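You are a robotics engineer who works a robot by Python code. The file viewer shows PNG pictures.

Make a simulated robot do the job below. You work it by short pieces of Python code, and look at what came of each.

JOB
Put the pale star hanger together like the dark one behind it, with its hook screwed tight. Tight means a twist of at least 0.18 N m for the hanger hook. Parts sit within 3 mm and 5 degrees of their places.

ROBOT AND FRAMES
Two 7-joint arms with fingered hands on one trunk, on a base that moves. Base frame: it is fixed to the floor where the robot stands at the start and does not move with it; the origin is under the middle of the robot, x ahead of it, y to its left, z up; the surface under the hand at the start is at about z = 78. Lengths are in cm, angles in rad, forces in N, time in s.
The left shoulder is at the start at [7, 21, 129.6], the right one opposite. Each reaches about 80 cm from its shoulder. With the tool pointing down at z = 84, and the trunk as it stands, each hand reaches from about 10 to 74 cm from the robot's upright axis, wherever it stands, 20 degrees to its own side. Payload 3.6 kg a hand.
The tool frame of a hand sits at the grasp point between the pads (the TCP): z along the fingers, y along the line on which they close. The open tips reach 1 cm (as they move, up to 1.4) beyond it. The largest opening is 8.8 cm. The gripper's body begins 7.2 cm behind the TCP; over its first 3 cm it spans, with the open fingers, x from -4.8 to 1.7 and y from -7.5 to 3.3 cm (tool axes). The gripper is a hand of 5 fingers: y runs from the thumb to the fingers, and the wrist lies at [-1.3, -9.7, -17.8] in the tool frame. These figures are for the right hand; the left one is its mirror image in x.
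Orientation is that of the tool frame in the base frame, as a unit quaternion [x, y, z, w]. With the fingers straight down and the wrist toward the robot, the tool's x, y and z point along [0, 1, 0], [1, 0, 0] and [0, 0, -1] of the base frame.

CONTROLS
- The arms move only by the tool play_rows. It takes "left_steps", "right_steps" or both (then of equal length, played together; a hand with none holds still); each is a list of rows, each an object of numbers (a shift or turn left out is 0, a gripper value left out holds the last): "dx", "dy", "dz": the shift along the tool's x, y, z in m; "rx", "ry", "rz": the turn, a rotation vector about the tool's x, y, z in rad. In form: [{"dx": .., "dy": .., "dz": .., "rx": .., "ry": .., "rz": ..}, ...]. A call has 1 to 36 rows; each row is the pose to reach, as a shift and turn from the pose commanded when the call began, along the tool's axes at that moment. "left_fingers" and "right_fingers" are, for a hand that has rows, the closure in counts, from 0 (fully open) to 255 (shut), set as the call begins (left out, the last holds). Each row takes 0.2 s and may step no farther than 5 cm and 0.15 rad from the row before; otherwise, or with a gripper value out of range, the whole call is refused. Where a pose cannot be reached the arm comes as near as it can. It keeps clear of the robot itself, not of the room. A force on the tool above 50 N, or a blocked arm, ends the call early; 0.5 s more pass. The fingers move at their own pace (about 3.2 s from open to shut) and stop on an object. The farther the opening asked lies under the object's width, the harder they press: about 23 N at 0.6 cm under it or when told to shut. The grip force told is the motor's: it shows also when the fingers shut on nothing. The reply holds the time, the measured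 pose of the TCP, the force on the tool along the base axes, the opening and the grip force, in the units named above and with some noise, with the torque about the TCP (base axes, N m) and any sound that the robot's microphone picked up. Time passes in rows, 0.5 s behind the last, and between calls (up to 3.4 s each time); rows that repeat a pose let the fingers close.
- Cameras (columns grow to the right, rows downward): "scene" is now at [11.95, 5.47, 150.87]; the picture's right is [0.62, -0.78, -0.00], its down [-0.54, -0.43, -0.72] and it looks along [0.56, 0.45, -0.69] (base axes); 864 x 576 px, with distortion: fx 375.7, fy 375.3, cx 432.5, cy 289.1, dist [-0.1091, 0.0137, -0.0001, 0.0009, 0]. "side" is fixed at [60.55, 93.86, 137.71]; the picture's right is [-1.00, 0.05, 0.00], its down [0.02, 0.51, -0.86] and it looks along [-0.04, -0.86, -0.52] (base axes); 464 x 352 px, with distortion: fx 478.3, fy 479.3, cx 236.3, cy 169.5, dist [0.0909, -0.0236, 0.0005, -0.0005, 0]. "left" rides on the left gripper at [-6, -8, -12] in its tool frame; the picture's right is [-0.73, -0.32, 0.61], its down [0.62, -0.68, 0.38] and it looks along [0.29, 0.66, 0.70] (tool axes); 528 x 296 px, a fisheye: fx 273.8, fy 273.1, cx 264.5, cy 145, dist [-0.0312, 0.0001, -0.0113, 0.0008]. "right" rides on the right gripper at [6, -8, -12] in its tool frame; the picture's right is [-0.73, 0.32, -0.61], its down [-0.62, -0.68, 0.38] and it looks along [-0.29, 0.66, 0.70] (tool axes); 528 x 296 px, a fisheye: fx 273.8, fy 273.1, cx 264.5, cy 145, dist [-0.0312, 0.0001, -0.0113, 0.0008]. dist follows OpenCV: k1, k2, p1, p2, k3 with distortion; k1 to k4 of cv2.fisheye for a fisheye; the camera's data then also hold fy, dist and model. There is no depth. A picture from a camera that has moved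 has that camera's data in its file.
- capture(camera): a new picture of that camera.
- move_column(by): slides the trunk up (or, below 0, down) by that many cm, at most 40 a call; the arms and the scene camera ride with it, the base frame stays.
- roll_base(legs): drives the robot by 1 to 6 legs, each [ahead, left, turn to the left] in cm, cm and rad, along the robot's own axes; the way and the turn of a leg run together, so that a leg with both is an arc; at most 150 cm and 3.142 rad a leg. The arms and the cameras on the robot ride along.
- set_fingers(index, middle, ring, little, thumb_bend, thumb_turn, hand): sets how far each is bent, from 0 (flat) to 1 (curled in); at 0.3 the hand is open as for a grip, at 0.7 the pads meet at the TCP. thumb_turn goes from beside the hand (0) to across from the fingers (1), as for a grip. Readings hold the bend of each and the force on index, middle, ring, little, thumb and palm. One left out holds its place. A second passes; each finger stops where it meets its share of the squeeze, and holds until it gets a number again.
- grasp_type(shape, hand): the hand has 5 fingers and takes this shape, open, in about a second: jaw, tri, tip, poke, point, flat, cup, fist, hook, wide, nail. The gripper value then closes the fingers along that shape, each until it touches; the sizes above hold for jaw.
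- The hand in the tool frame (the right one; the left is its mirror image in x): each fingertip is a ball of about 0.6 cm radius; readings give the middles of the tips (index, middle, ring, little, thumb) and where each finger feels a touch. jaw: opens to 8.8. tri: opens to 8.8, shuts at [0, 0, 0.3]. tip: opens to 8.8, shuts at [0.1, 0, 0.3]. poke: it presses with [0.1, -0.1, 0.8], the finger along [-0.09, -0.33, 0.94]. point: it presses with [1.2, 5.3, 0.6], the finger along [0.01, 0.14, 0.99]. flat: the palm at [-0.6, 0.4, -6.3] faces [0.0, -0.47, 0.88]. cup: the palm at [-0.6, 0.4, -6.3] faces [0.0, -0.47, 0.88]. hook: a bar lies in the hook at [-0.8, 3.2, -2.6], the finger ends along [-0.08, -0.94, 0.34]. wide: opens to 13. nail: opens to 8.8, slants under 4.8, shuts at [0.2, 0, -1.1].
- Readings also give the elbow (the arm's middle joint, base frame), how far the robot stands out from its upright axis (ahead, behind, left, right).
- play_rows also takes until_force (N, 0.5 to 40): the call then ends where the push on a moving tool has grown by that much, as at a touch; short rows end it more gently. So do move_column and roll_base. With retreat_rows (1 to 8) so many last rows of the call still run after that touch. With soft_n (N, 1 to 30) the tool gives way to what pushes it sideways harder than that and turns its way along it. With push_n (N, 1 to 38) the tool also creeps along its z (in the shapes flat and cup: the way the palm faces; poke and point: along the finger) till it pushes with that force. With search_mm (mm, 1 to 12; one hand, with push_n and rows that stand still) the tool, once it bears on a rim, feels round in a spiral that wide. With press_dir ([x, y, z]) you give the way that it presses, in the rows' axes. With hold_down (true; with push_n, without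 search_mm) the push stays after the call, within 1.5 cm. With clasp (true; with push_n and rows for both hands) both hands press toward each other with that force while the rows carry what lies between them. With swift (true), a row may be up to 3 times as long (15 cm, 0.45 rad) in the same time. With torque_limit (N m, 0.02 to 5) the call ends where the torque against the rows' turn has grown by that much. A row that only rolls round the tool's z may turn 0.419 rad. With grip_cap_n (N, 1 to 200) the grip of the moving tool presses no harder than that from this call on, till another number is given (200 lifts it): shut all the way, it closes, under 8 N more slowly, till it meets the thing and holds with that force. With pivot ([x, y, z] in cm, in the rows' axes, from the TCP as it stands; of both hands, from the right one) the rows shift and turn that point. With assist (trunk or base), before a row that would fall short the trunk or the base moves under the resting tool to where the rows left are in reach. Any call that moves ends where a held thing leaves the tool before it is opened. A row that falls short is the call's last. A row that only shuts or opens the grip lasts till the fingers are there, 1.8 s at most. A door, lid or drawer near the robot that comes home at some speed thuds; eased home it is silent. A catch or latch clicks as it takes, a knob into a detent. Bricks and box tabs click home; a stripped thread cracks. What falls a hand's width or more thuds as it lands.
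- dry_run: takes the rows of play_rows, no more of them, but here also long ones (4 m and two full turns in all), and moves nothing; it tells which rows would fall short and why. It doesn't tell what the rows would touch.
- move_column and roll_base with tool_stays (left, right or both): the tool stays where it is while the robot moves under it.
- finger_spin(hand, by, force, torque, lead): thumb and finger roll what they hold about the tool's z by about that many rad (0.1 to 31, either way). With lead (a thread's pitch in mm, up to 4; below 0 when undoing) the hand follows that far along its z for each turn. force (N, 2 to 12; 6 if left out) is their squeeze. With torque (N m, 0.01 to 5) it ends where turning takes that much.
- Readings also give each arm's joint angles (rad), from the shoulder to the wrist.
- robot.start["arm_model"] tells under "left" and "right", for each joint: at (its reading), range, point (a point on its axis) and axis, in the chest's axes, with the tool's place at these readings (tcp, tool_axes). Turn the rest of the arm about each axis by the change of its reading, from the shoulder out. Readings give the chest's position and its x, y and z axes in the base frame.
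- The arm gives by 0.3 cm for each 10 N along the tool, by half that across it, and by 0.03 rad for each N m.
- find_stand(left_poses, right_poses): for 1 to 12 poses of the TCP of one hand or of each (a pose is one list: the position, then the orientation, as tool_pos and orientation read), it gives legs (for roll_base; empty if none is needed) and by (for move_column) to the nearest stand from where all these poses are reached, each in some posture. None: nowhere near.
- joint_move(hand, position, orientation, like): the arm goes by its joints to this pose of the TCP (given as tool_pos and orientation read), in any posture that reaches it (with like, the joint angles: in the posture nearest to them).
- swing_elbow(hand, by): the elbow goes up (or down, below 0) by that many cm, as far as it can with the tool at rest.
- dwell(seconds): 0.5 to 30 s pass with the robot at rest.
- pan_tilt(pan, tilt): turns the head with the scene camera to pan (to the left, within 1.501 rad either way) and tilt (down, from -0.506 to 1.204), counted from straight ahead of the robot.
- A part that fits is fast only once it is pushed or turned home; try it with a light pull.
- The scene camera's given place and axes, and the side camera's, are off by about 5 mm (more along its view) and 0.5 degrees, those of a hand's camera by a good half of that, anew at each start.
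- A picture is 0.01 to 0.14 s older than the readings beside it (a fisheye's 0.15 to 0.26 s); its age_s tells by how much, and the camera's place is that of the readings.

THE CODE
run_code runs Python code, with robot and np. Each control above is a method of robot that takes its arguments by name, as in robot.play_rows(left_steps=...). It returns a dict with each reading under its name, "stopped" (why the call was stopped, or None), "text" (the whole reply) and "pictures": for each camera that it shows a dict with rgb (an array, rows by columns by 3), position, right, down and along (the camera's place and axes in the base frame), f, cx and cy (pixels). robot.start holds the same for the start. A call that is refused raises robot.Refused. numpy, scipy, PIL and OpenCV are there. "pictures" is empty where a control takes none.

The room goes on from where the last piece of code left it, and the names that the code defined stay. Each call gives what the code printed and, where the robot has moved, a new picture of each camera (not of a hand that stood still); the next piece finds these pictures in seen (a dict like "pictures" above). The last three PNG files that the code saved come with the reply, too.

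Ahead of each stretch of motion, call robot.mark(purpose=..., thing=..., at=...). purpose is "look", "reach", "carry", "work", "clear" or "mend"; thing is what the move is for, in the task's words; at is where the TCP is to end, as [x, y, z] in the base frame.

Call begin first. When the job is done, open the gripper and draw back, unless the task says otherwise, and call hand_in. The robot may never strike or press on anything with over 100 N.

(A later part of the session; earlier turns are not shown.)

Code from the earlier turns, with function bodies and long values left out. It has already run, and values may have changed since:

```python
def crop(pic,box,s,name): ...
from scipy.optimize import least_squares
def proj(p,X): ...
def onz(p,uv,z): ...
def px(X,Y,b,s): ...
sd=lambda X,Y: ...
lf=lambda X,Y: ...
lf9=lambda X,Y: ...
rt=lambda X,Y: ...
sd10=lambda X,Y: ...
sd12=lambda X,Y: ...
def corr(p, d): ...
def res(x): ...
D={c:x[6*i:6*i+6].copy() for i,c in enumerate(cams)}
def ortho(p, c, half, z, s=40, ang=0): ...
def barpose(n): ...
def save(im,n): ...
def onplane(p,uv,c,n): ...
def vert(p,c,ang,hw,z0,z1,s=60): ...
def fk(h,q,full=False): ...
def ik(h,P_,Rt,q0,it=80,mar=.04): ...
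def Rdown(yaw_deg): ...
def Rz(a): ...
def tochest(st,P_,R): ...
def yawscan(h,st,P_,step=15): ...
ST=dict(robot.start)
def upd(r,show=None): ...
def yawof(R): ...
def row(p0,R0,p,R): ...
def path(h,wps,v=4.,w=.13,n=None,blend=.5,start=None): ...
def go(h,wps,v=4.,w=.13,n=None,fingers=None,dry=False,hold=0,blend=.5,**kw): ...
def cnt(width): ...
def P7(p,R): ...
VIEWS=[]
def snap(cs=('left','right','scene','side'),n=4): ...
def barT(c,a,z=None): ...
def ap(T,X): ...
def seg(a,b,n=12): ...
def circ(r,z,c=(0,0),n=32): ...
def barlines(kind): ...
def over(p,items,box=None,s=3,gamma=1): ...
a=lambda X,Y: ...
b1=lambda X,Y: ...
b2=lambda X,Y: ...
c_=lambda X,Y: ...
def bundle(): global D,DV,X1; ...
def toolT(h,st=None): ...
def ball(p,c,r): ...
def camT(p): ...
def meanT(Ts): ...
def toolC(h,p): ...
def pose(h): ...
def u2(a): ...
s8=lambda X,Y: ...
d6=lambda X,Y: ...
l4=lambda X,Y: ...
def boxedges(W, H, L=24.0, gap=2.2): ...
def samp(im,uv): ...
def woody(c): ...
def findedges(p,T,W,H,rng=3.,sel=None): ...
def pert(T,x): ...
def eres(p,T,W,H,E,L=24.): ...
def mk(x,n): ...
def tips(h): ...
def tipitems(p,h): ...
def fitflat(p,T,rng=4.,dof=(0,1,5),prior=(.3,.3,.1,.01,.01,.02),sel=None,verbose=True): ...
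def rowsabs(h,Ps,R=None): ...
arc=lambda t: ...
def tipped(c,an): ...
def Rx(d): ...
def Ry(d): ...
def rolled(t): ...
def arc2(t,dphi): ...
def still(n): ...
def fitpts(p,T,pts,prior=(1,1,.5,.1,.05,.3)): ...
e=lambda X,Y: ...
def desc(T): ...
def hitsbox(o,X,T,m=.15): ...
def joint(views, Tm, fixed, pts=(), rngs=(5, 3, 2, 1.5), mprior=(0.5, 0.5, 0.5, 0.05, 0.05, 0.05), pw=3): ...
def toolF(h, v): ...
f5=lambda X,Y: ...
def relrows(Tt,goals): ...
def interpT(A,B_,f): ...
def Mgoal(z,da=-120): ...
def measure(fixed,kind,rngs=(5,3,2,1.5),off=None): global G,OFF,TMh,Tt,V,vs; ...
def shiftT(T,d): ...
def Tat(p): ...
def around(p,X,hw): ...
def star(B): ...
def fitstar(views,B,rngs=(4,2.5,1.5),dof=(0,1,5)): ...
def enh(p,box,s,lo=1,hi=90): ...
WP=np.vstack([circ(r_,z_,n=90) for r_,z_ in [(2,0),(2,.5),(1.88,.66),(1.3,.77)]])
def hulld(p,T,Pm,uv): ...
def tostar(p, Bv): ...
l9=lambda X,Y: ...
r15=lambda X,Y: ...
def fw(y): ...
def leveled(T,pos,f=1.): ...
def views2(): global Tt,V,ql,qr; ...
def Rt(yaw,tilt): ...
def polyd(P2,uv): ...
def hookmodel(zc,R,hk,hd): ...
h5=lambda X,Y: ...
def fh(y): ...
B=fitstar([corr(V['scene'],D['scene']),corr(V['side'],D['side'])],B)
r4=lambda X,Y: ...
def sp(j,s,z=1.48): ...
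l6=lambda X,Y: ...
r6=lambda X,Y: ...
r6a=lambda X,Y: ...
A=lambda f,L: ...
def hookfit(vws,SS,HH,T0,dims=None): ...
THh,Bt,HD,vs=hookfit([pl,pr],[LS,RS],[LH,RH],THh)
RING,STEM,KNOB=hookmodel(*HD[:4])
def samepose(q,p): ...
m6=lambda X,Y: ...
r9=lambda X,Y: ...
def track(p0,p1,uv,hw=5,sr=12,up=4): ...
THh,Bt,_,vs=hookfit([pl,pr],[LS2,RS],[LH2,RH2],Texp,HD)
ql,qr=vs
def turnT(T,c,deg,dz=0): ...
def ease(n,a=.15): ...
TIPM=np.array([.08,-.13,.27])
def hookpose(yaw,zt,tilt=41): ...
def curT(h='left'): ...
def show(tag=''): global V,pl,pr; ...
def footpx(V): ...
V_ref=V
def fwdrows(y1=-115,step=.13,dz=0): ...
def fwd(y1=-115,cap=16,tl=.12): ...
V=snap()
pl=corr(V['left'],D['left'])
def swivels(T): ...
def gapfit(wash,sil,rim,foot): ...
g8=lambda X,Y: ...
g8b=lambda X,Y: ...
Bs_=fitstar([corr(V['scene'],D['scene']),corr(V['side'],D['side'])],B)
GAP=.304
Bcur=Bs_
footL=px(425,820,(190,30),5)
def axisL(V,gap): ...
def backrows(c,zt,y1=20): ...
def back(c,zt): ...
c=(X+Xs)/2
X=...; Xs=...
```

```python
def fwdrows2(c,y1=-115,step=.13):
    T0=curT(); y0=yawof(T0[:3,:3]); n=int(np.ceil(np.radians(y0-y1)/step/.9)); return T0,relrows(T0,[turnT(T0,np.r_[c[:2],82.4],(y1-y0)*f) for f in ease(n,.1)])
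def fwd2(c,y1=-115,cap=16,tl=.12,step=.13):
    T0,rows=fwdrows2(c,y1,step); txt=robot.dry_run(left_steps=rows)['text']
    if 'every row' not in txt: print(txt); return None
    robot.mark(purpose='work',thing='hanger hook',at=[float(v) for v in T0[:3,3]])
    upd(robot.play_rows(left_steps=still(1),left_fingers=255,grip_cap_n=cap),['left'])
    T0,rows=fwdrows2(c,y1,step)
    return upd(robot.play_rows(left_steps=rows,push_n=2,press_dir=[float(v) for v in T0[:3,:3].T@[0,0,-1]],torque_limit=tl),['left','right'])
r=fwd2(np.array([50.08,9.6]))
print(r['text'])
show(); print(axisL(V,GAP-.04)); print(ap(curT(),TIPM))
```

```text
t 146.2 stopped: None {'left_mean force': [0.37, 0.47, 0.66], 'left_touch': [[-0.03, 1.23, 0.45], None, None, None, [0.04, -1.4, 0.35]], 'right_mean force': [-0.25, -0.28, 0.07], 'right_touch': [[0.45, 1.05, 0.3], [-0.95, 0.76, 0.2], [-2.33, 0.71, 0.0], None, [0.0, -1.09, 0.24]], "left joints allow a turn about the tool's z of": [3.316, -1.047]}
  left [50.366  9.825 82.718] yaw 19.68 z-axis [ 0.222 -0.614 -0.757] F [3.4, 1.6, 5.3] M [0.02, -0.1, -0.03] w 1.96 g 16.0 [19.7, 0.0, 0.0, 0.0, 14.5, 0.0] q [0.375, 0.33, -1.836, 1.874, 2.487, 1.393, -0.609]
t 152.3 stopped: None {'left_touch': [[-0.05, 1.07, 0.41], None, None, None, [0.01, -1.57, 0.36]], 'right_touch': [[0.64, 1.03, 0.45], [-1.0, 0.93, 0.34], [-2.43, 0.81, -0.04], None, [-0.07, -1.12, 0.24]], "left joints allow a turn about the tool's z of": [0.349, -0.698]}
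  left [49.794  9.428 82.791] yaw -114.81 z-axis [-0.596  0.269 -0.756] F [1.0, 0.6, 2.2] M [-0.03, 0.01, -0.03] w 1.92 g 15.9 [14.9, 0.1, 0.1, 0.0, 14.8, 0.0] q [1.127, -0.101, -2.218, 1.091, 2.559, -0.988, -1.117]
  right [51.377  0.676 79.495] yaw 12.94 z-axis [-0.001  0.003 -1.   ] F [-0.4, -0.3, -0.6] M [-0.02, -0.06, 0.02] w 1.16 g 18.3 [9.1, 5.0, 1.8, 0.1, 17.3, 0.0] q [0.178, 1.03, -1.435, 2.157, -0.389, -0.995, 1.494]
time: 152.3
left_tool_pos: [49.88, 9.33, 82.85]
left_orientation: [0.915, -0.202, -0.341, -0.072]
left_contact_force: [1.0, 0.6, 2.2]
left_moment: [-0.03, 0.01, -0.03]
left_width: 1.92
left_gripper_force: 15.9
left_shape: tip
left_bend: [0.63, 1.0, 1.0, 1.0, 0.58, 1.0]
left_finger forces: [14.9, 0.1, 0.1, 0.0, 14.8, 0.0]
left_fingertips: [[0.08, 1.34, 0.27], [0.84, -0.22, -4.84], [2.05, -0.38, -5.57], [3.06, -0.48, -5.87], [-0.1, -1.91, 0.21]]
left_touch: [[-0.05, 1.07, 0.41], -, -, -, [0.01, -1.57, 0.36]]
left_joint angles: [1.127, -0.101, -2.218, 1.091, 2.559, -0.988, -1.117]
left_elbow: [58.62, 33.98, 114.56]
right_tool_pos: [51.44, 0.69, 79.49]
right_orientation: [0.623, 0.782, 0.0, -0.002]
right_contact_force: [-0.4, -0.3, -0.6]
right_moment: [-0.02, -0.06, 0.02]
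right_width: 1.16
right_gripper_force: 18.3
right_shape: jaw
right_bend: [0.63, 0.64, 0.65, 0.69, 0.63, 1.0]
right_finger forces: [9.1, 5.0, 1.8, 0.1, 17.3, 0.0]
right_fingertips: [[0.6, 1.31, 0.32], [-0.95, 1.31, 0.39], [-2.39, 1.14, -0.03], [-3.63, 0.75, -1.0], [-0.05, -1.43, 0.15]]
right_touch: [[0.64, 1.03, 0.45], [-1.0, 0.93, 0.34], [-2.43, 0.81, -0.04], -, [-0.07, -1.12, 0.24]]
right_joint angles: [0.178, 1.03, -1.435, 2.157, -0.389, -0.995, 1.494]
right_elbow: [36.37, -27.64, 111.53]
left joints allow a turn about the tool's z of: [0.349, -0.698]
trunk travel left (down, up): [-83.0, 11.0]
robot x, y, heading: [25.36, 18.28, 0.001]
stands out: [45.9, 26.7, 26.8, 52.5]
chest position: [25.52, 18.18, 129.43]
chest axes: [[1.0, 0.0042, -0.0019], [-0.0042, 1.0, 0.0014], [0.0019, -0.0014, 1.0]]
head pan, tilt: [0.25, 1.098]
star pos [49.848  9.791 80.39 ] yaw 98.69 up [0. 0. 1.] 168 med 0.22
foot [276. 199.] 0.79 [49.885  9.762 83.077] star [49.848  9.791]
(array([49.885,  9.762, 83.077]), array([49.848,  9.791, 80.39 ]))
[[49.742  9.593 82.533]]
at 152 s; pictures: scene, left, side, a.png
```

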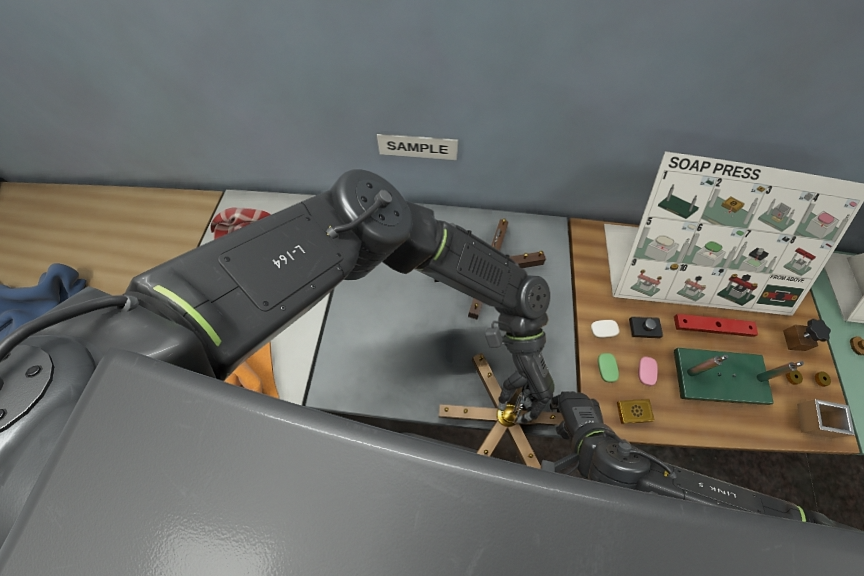

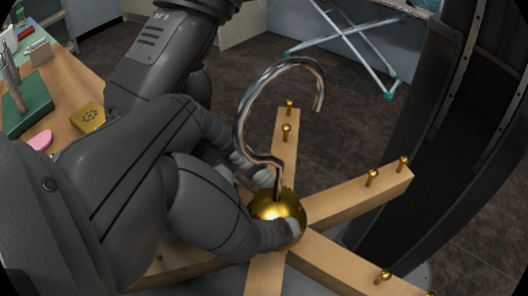

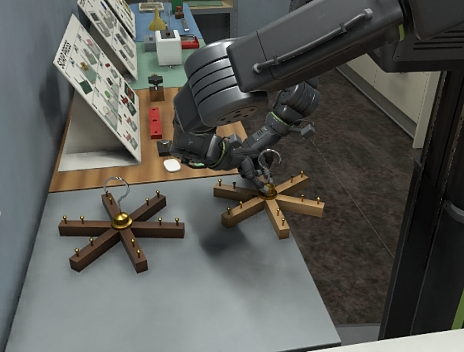

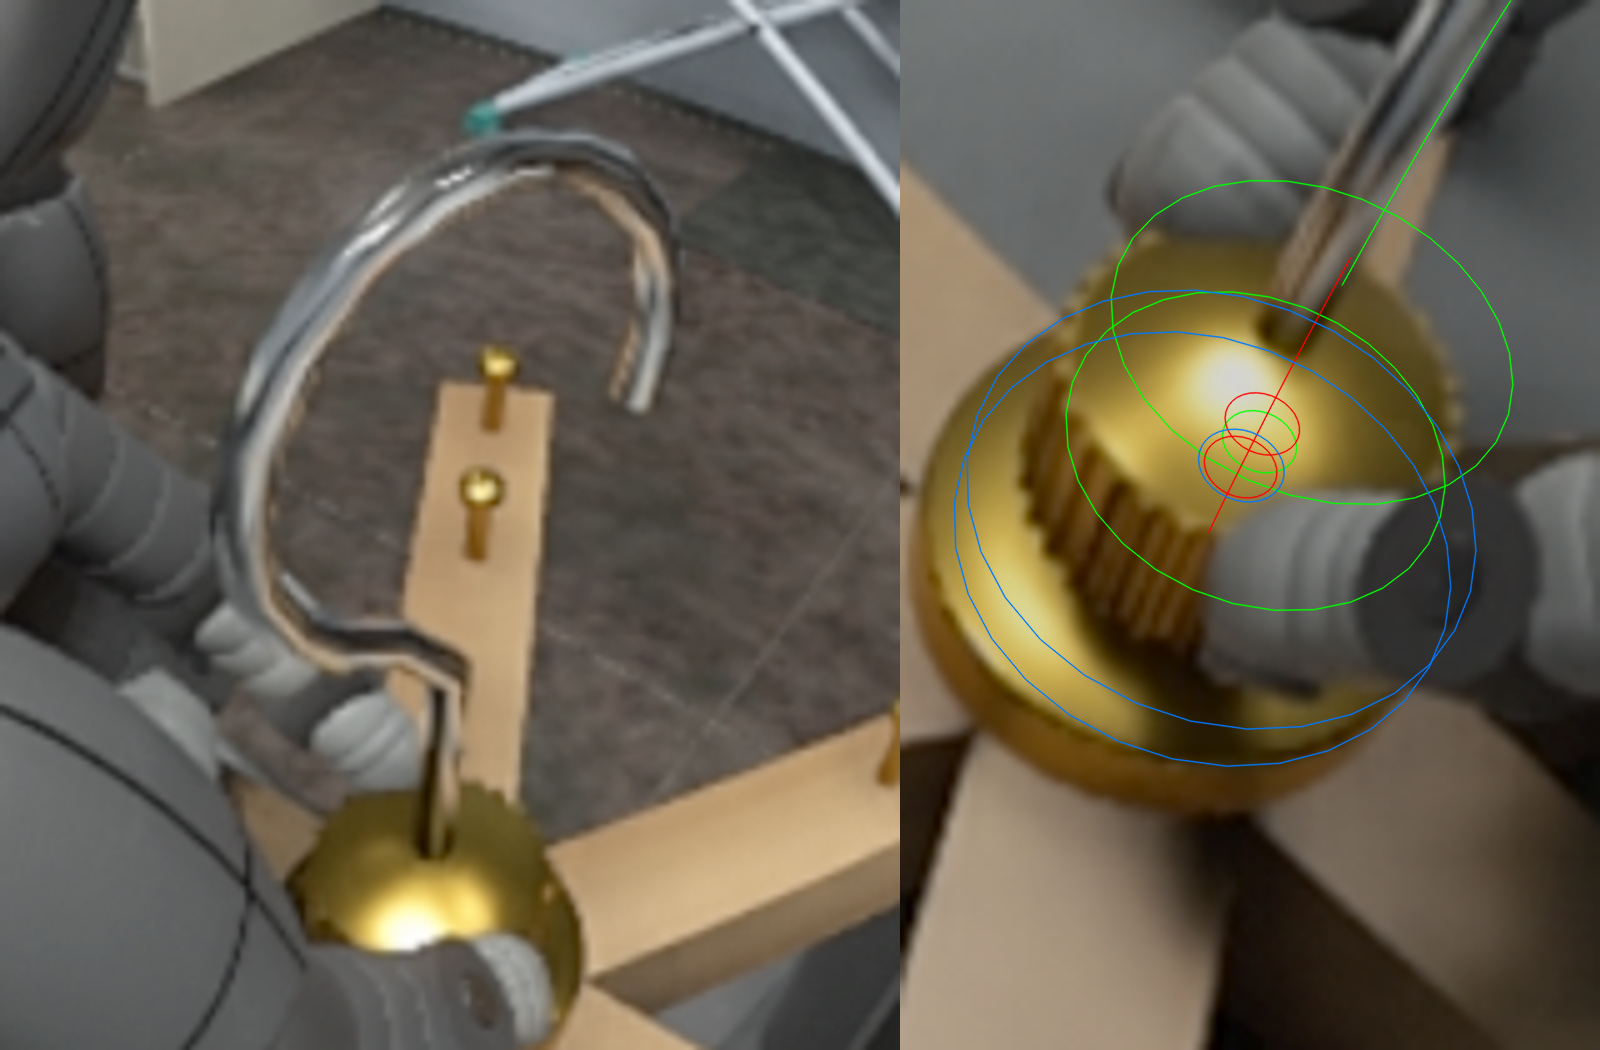

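```python
def starR(V):
    p=samepose(qr,corr(V['right'],D['right'])); return fitstar([p],Bcur,rngs=(8,6,4,2.5,1.5),dof=(0,1,5))[:3,3]
a=starR(VIEWS[-2]); b=starR(VIEWS[-1]); print(a,b,b-a,HD)
for Vv in VIEWS[-2:]:
    fitstar([corr(Vv['scene'],D['scene']),corr(Vv['side'],D['side'])],Bcur,rngs=(4,2.5,1.5),dof=(0,1,5))
```

```text
star pos [49.943  9.73  80.39 ] yaw 98.19 up [0. 0. 1.] 108 med 0.26
star pos [49.683  9.618 80.39 ] yaw 99.03 up [0. 0. 1.] 80 med 0.32
[49.943  9.73  80.39 ] [49.683  9.618 80.39 ] [-0.259 -0.112  0.   ] [7.485 2.24  1.169 1.623 1.433 1.295]
star pos [49.918  9.63  80.39 ] yaw 98.40 up [0. 0. 1.] 373 med 0.23
star pos [49.661  9.453 80.39 ] yaw 98.42 up [0. 0. 1.] 431 med 0.24
at 152 s; pictures: none, as the robot has not moved
```

```python
GAP=.264
TIPM=np.array([.05,-.28,.27])
SR0=b.copy(); C0=np.array([50.0,9.57])
def back2(c,zt):
    rows=still(1)+backrows(c,zt); txt=robot.dry_run(left_steps=rows)['text']
    if 'every row' not in txt: print(txt); return None
    robot.mark(purpose='work',thing='hanger hook',at=[float(c[0]),float(c[1]),float(zt+.25)])
    upd(robot.play_rows(left_steps=still(1),left_fingers=cnt(4.1)))
    return upd(robot.play_rows(left_steps=backrows(c,zt)),['left'])
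def fwd3(y1=-115,cap=16,tl=.12,step=.13):
    c=ap(curT(),TIPM)[0]
    T0,rows=fwdrows2(c,y1,step); txt=robot.dry_run(left_steps=rows)['text']
    if 'every row' not in txt: print(txt); return None
    robot.mark(purpose='work',thing='hanger hook',at=[float(v) for v in T0[:3,3]])
    upd(robot.play_rows(left_steps=still(1),left_fingers=255,grip_cap_n=cap),['left']); print(ST['left_fingertips'][0],ST['left_fingertips'][4])
    return upd(robot.play_rows(left_steps=rows,push_n=2,press_dir=[float(v) for v in T0[:3,:3].T@[0,0,-1]],torque_limit=tl),['left','right'])
r=back2(C0,81.19+GAP+.78)
show(); print(axisL(V,GAP)); print(ap(curT(),TIPM), starR(V)-SR0, ST['left_fingertips'])
```

```text
Traceback (most recent call last):
  File "code83", line 17, in <module>
    r=back2(C0,81.19+GAP+.78)
  File "code83", line 5, in back2
    rows=still(1)+backrows(c,zt); txt=robot.dry_run(left_steps=rows)['text']
                  ~~~~~~~~^^^^^^
  File "code79", line 9, in backrows
    return relrows(T0,[turnT(interpT(T0,T1,min(1,f*3)),np.array(c),(y1-y0)*f) for f in ease(n,.1)])
                       ~~~~~^^^^^^^^^^^^^^^^^^^^^^^^^^^^^^^^^^^^^^^^^^^^^^^^^
  File "code73", line 8, in turnT
    Q=np.eye(4); Q[:3,:3]=Rz(np.radians(deg)); Q[:3,3]=c-Q[:3,:3]@c+[0,0,dz]; return Q@T
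                                                         ~~~~~~~~^~
ValueError: matmul: Input operand 1 has a mismatch in its core dimension 0, with gufunc signature (n?,k),(k,m?)->(n?,m?) (size 2 is different from 3)
at 152 s; pictures: none, as the robot has not moved
```

```python
C0=np.array([50.0,9.57,82.3])
r=back2(C0,81.19+GAP+.78)
show(); print(axisL(V,GAP)); print(ap(curT(),TIPM), starR(V)-SR0, ST['left_fingertips'])
```

```text
t 158.2 stopped: None {'right_touch': [[0.57, 1.01, 0.27], [-0.97, 0.89, 0.34], [-2.29, 0.88, 0.0], None, [-0.01, -1.13, 0.19]], "left joints allow a turn about the tool's z of": [3.316, -1.047]}
  left [50.198  9.727 82.397] yaw 19.89 z-axis [ 0.222 -0.617 -0.755] F [0.5, 0.8, 0.1] M [-0.04, -0.02, 0.0] w 4.14 g 0.1 [0.0, 0.0, 0.0, 0.0, 0.1, 0.1] q [0.353, 0.333, -1.817, 1.862, 2.477, 1.372, -0.614]
star pos [49.796  9.608 80.39 ] yaw 98.81 up [0. 0. 1.] 62 med 0.33
foot [276.5 197.5] 0.97 [49.743  9.555 83.077] star [49.796  9.608]
(array([49.743,  9.555, 83.077]), array([49.796,  9.608, 80.39 ]))
star pos [49.862  9.708 80.39 ] yaw 98.55 up [0. 0. 1.] 103 med 0.32
[[49.981  9.5   82.161]] [0.179 0.089 0.   ] [[-0.02, 2.59, 0.31], [0.8, -0.25, -4.0], [2.04, -0.55, -4.54], [3.01, -0.7, -5.19], [-0.03, -2.75, 0.33]]
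at 158 s; pictures: scene, left, side, a.png
```

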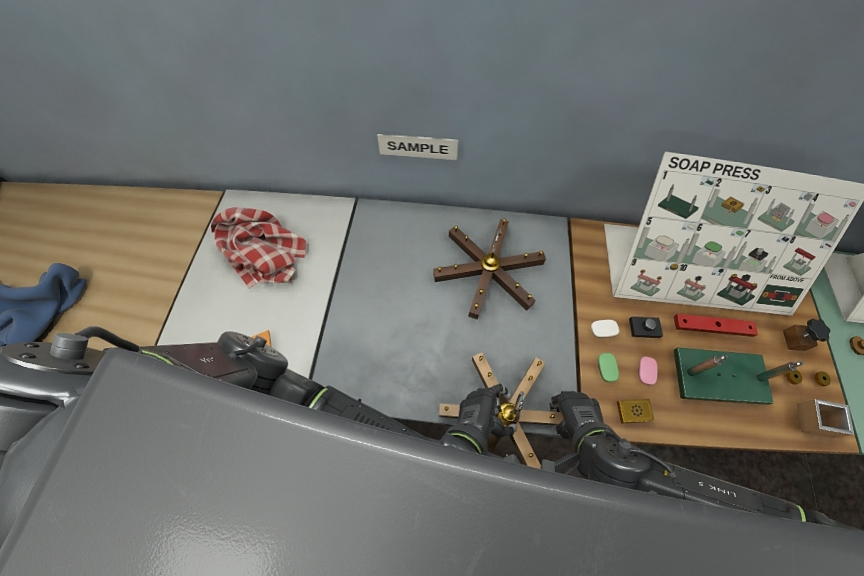

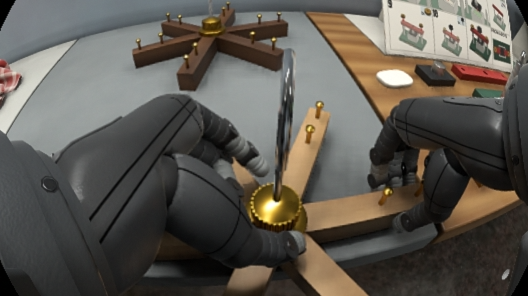

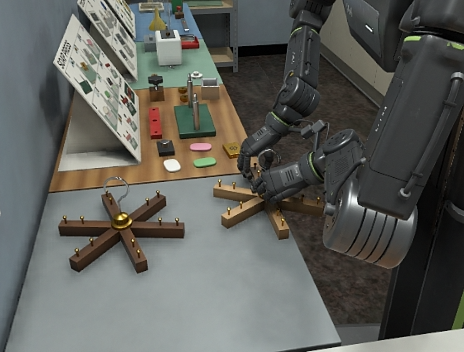

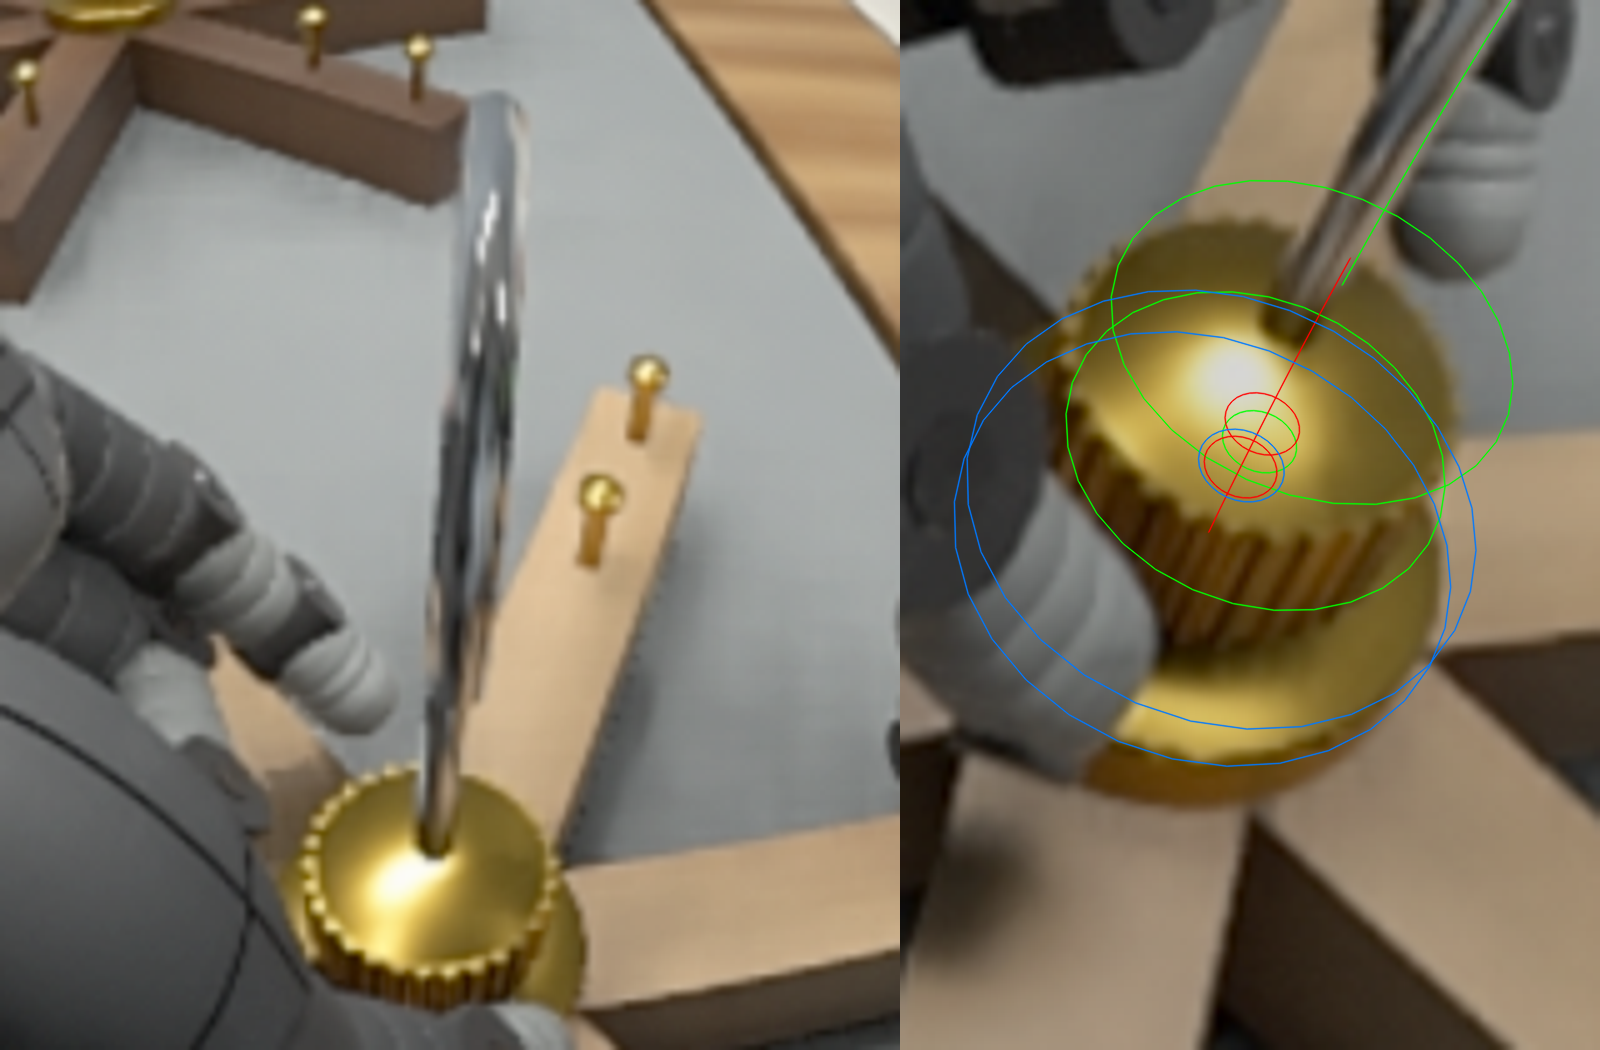

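```python
r=fwd3(); GAP-=.04
show(); print(axisL(V,GAP)); print(ap(curT(),TIPM), starR(V)-SR0, ST['left_fingertips'])
```

```text
t 160.1 stopped: None {'left_mean force': [0.01, -0.05, 0.08], 'left_touch': [[0.09, 1.19, 0.23], None, None, None, [-0.03, -1.5, 0.33]], 'right_mean force': [-0.11, -0.06, -0.1], 'right_touch': [[0.54, 1.03, 0.43], [-0.98, 0.97, 0.4], [-2.23, 0.79, -0.05], None, [-0.04, -1.15, 0.21]], "left joints allow a turn about the tool's z of": [3.316, -1.047]}
  left [50.177  9.69  82.374] yaw 19.86 z-axis [ 0.222 -0.618 -0.754] F [-0.2, -0.5, -0.3] M [0.02, 0.03, -0.04] w 2.05 g 15.6 [14.8, 0.1, 0.0, 0.0, 15.4, 0.0] q [0.351, 0.332, -1.817, 1.861, 2.473, 1.37, -0.613]
[-0.04, 1.57, 0.34] [0.12, -1.87, 0.18]
t 166.1 stopped: None {'left_touch': [[-0.49, 1.12, 0.35], None, None, None, [-0.49, -1.68, 0.29]], 'right_touch': [[0.67, 0.94, 0.35], [-0.9, 0.85, 0.21], [-2.26, 0.71, 0.04], None, [-0.05, -1.09, 0.28]], "left joints allow a turn about the tool's z of": [0.349, -0.698]}
  left [49.932  9.336 82.02 ] yaw -115.05 z-axis [-0.591  0.277 -0.758] F [2.1, -0.4, 2.3] M [0.01, 0.0, 0.01] w 2.22 g 16.2 [14.7, 0.1, 0.0, 0.1, 15.2, 0.0] q [1.108, -0.122, -2.229, 1.04, 2.562, -1.005, -1.133]
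  right [51.367  0.69  79.482] yaw 12.98 z-axis [-0.002  0.003 -1.   ] F [-0.8, -0.9, -0.6] M [-0.01, 0.0, 0.1] w 1.25 g 18.1 [8.4, 4.8, 3.5, 0.0, 18.2, 0.0] q [0.18, 1.03, -1.435, 2.155, -0.389, -0.993, 1.492]
star pos [49.866  9.812 80.39 ] yaw 99.47 up [0. 0. 1.] 164 med 0.15
foot [282.5 200.5] 0.7 [50.209 10.267 83.037] star [49.866  9.812]
(array([50.209, 10.267, 83.037]), array([49.866,  9.812, 80.39 ]))
star pos [49.684  9.644 80.39 ] yaw 99.77 up [0. 0. 1.] 76 med 0.25
[[49.925  9.648 81.783]] [0.001 0.025 0.   ] [[-0.54, 1.42, 0.28], [0.67, -0.2, -4.96], [2.16, -0.4, -5.49], [3.06, -0.41, -6.01], [-0.48, -1.96, 0.31]]
at 166 s; pictures: scene, left, side, a.png
```

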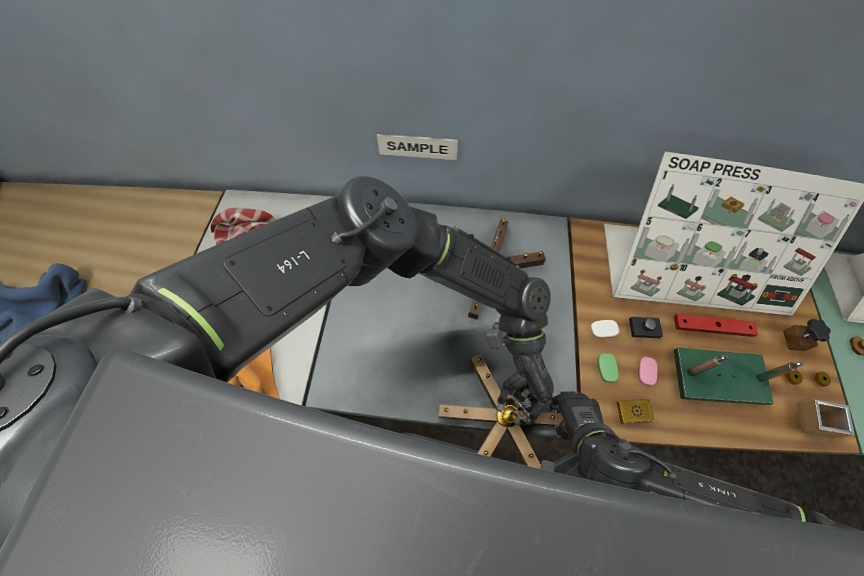

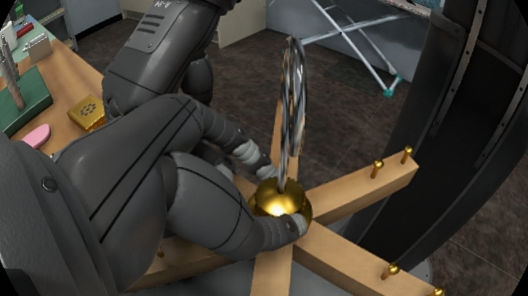

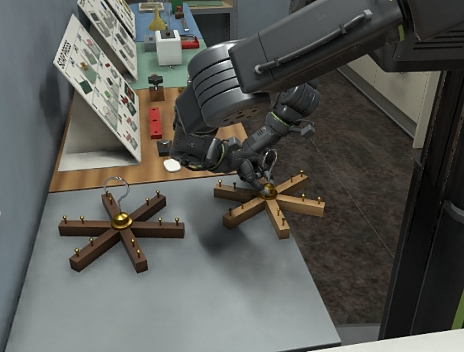

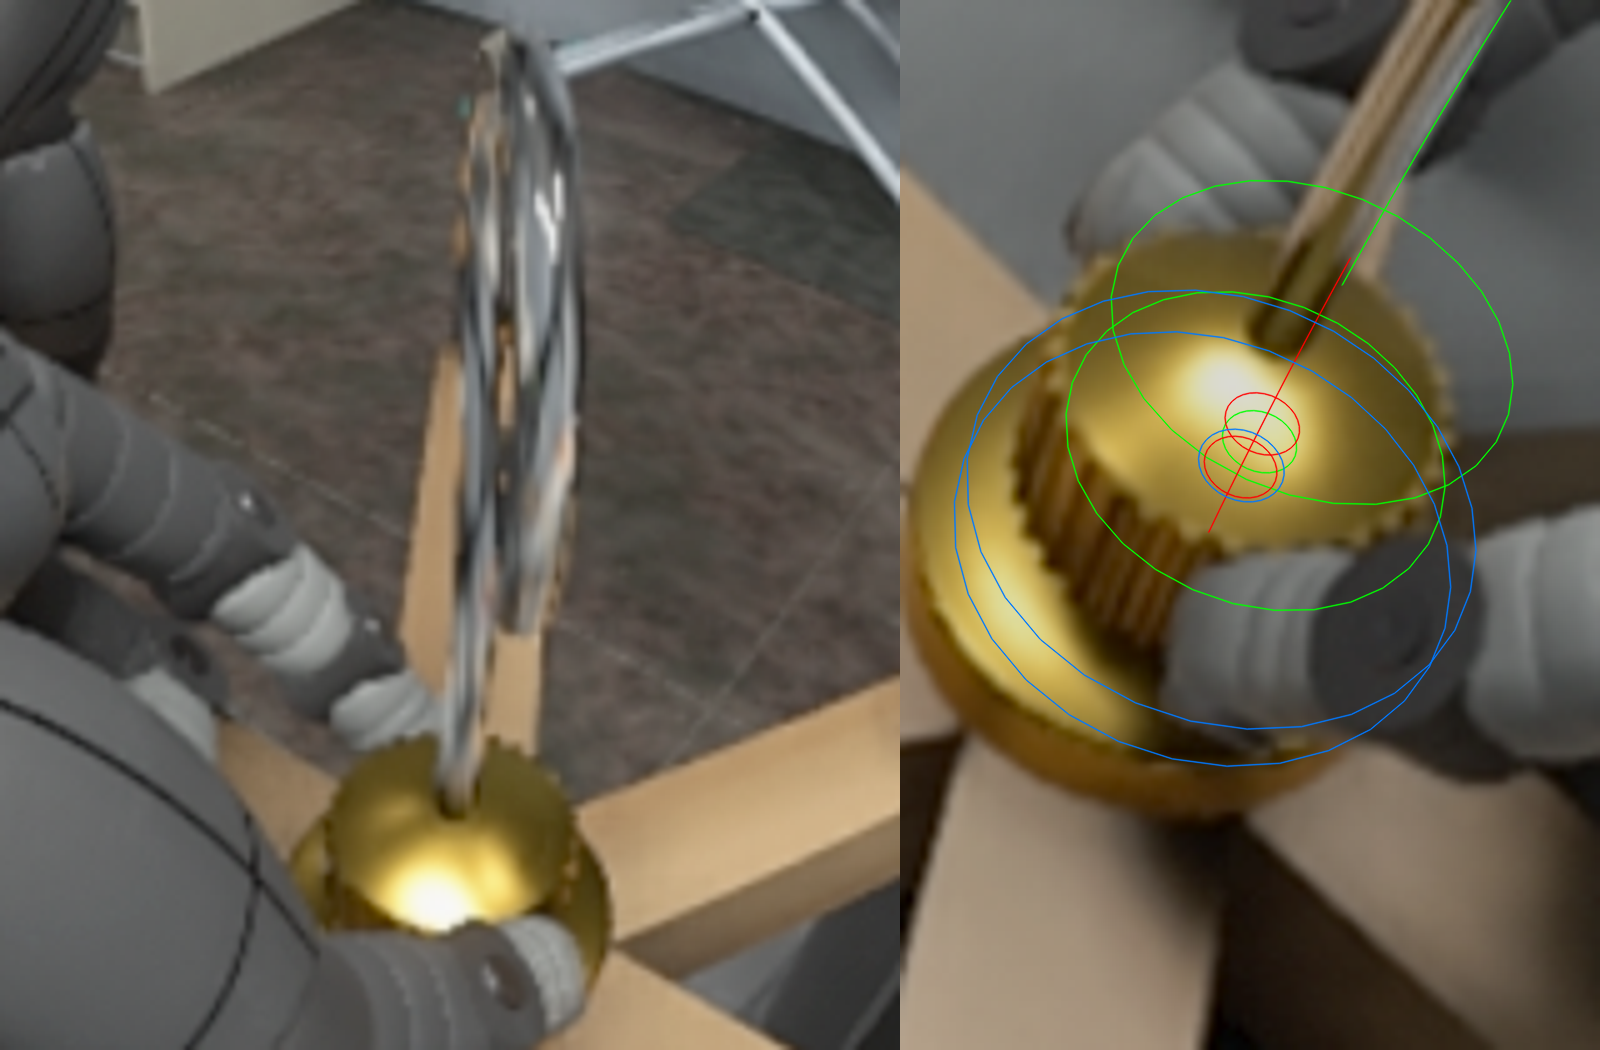

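```python
DR=np.array([.13,.04,-.04])
def fwdrows3(y1=-115,step=.14):
    T0=curT(); c=ap(T0,TIPM)[0]; y0=yawof(T0[:3,:3]); n=int(np.ceil(np.radians(y0-y1)/step/.9))
    return T0,relrows(T0,[shiftT(turnT(T0,c,(y1-y0)*f),DR*f*(y0-y1)/135) for f in ease(n,.1)])
def fwd3(y1=-115,cap=16,tl=.12,step=.14):
    T0,rows=fwdrows3(y1,step); txt=robot.dry_run(left_steps=rows)['text']
    if 'every row' not in txt: print(txt); return None
    robot.mark(purpose='work',thing='hanger hook',at=[float(v) for v in T0[:3,3]])
    upd(robot.play_rows(left_steps=still(1),left_fingers=255,grip_cap_n=cap),['left']); print(ST['left_fingertips'][0],ST['left_fingertips'][4])
    r=upd(robot.play_rows(left_steps=rows,torque_limit=tl),['left','right']); print(ST['left_fingertips'][0],ST['left_fingertips'][4]); return r
r=back2(C0,81.19+GAP+.80)
show('0'); d=starR(V)-SR0; print(axisL(V,GAP)); print(ap(curT(),TIPM), d)
if r and not r['stopped'] and np.linalg.norm(d[:2]-[.18,.09])<.2:
    r=fwd3(); GAP-=.04
    show('1'); print(ap(curT(),TIPM), starR(V)-SR0)
```

```text
t 172.2 stopped: None {'right_touch': [[0.62, 0.95, 0.29], [-0.9, 0.86, 0.22], [-2.33, 0.63, 0.01], None, [-0.04, -1.12, 0.25]], "left joints allow a turn about the tool's z of": [3.316, -1.047]}
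  left [50.252  9.677 82.346] yaw 20.17 z-axis [ 0.225 -0.612 -0.758] F [0.2, 0.1, 0.3] M [-0.03, 0.0, 0.03] w 4.1 g 0.0 [0.0, 0.0, 0.0, 0.0, 0.0, 0.0] q [0.356, 0.321, -1.822, 1.854, 2.48, 1.384, -0.611]
star pos [49.716  9.68  80.39 ] yaw 99.70 up [0. 0. 1.] 111 med 0.22
star pos [49.682  9.681 80.39 ] yaw 99.82 up [0. 0. 1.] 61 med 0.12
foot [273.5 198. ] 0.97 [49.755  9.659 83.037] star [49.682  9.681]
(array([49.755,  9.659, 83.037]), array([49.682,  9.681, 80.39 ]))
[[50.037  9.451 82.109]] [0.032 0.062 0.   ]
t 174.1 stopped: None {'left_mean force': [0.22, -0.51, 0.23], 'left_touch': [[0.02, 1.09, 0.35], None, None, None, [0.01, -1.66, 0.18]], 'right_mean force': [-0.44, 0.44, 0.1], 'right_touch': [[0.56, 0.93, 0.27], [-0.85, 0.78, 0.32], [-2.34, 0.71, -0.01], None, [-0.06, -1.13, 0.2]], "left joints allow a turn about the tool's z of": [3.316, -1.047]}
  left [50.242  9.626 82.322] yaw 20.16 z-axis [ 0.225 -0.612 -0.758] F [1.0, -1.1, 0.0] M [0.01, 0.02, 0.0] w 2.05 g 13.2 [11.0, 0.0, 0.0, 0.0, 11.1, 0.0] q [0.356, 0.319, -1.822, 1.852, 2.478, 1.384, -0.611]
[-0.16, 1.41, 0.27] [0.04, -2.05, 0.21]
t 180.3 stopped: None {'left_touch': [[-0.01, 0.82, 0.18], None, None, None, [-0.1, -1.69, 0.24]], 'right_touch': [[0.6, 1.01, 0.33], [-0.82, 0.89, 0.28], [-2.32, 0.71, 0.01], None, [-0.15, -1.1, 0.2]], "left joints allow a turn about the tool's z of": [0.349, -2.094]}
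  left [50.161  9.451 82.306] yaw -115.05 z-axis [-0.586  0.275 -0.763] F [-1.5, 4.7, 0.6] M [-0.01, 0.0, 0.09] w 1.93 g 16.0 [12.5, 0.1, 0.0, 0.0, 17.1, 0.0] q [0.983, -0.035, -1.957, 1.063, 2.213, -1.11, -0.988]
  right [51.443  0.616 79.483] yaw 12.70 z-axis [-0.002 -0.001 -1.   ] F [1.2, -4.7, 0.2] M [0.02, -0.03, -0.08] w 1.28 g 18.2 [10.7, 4.8, 2.8, 0.0, 17.4, 0.0] q [0.178, 1.031, -1.433, 2.155, -0.389, -0.997, 1.496]
[-0.09, 1.17, 0.21] [-0.06, -2.02, 0.24]
star pos [50.399  9.715 80.39 ] yaw 96.54 up [0. 0. 1.] 92 med 0.34
[[50.156  9.763 82.068]] [0.716 0.097 0.   ]
at 180 s; pictures: scene, left, side, a0.png, a1.png
```

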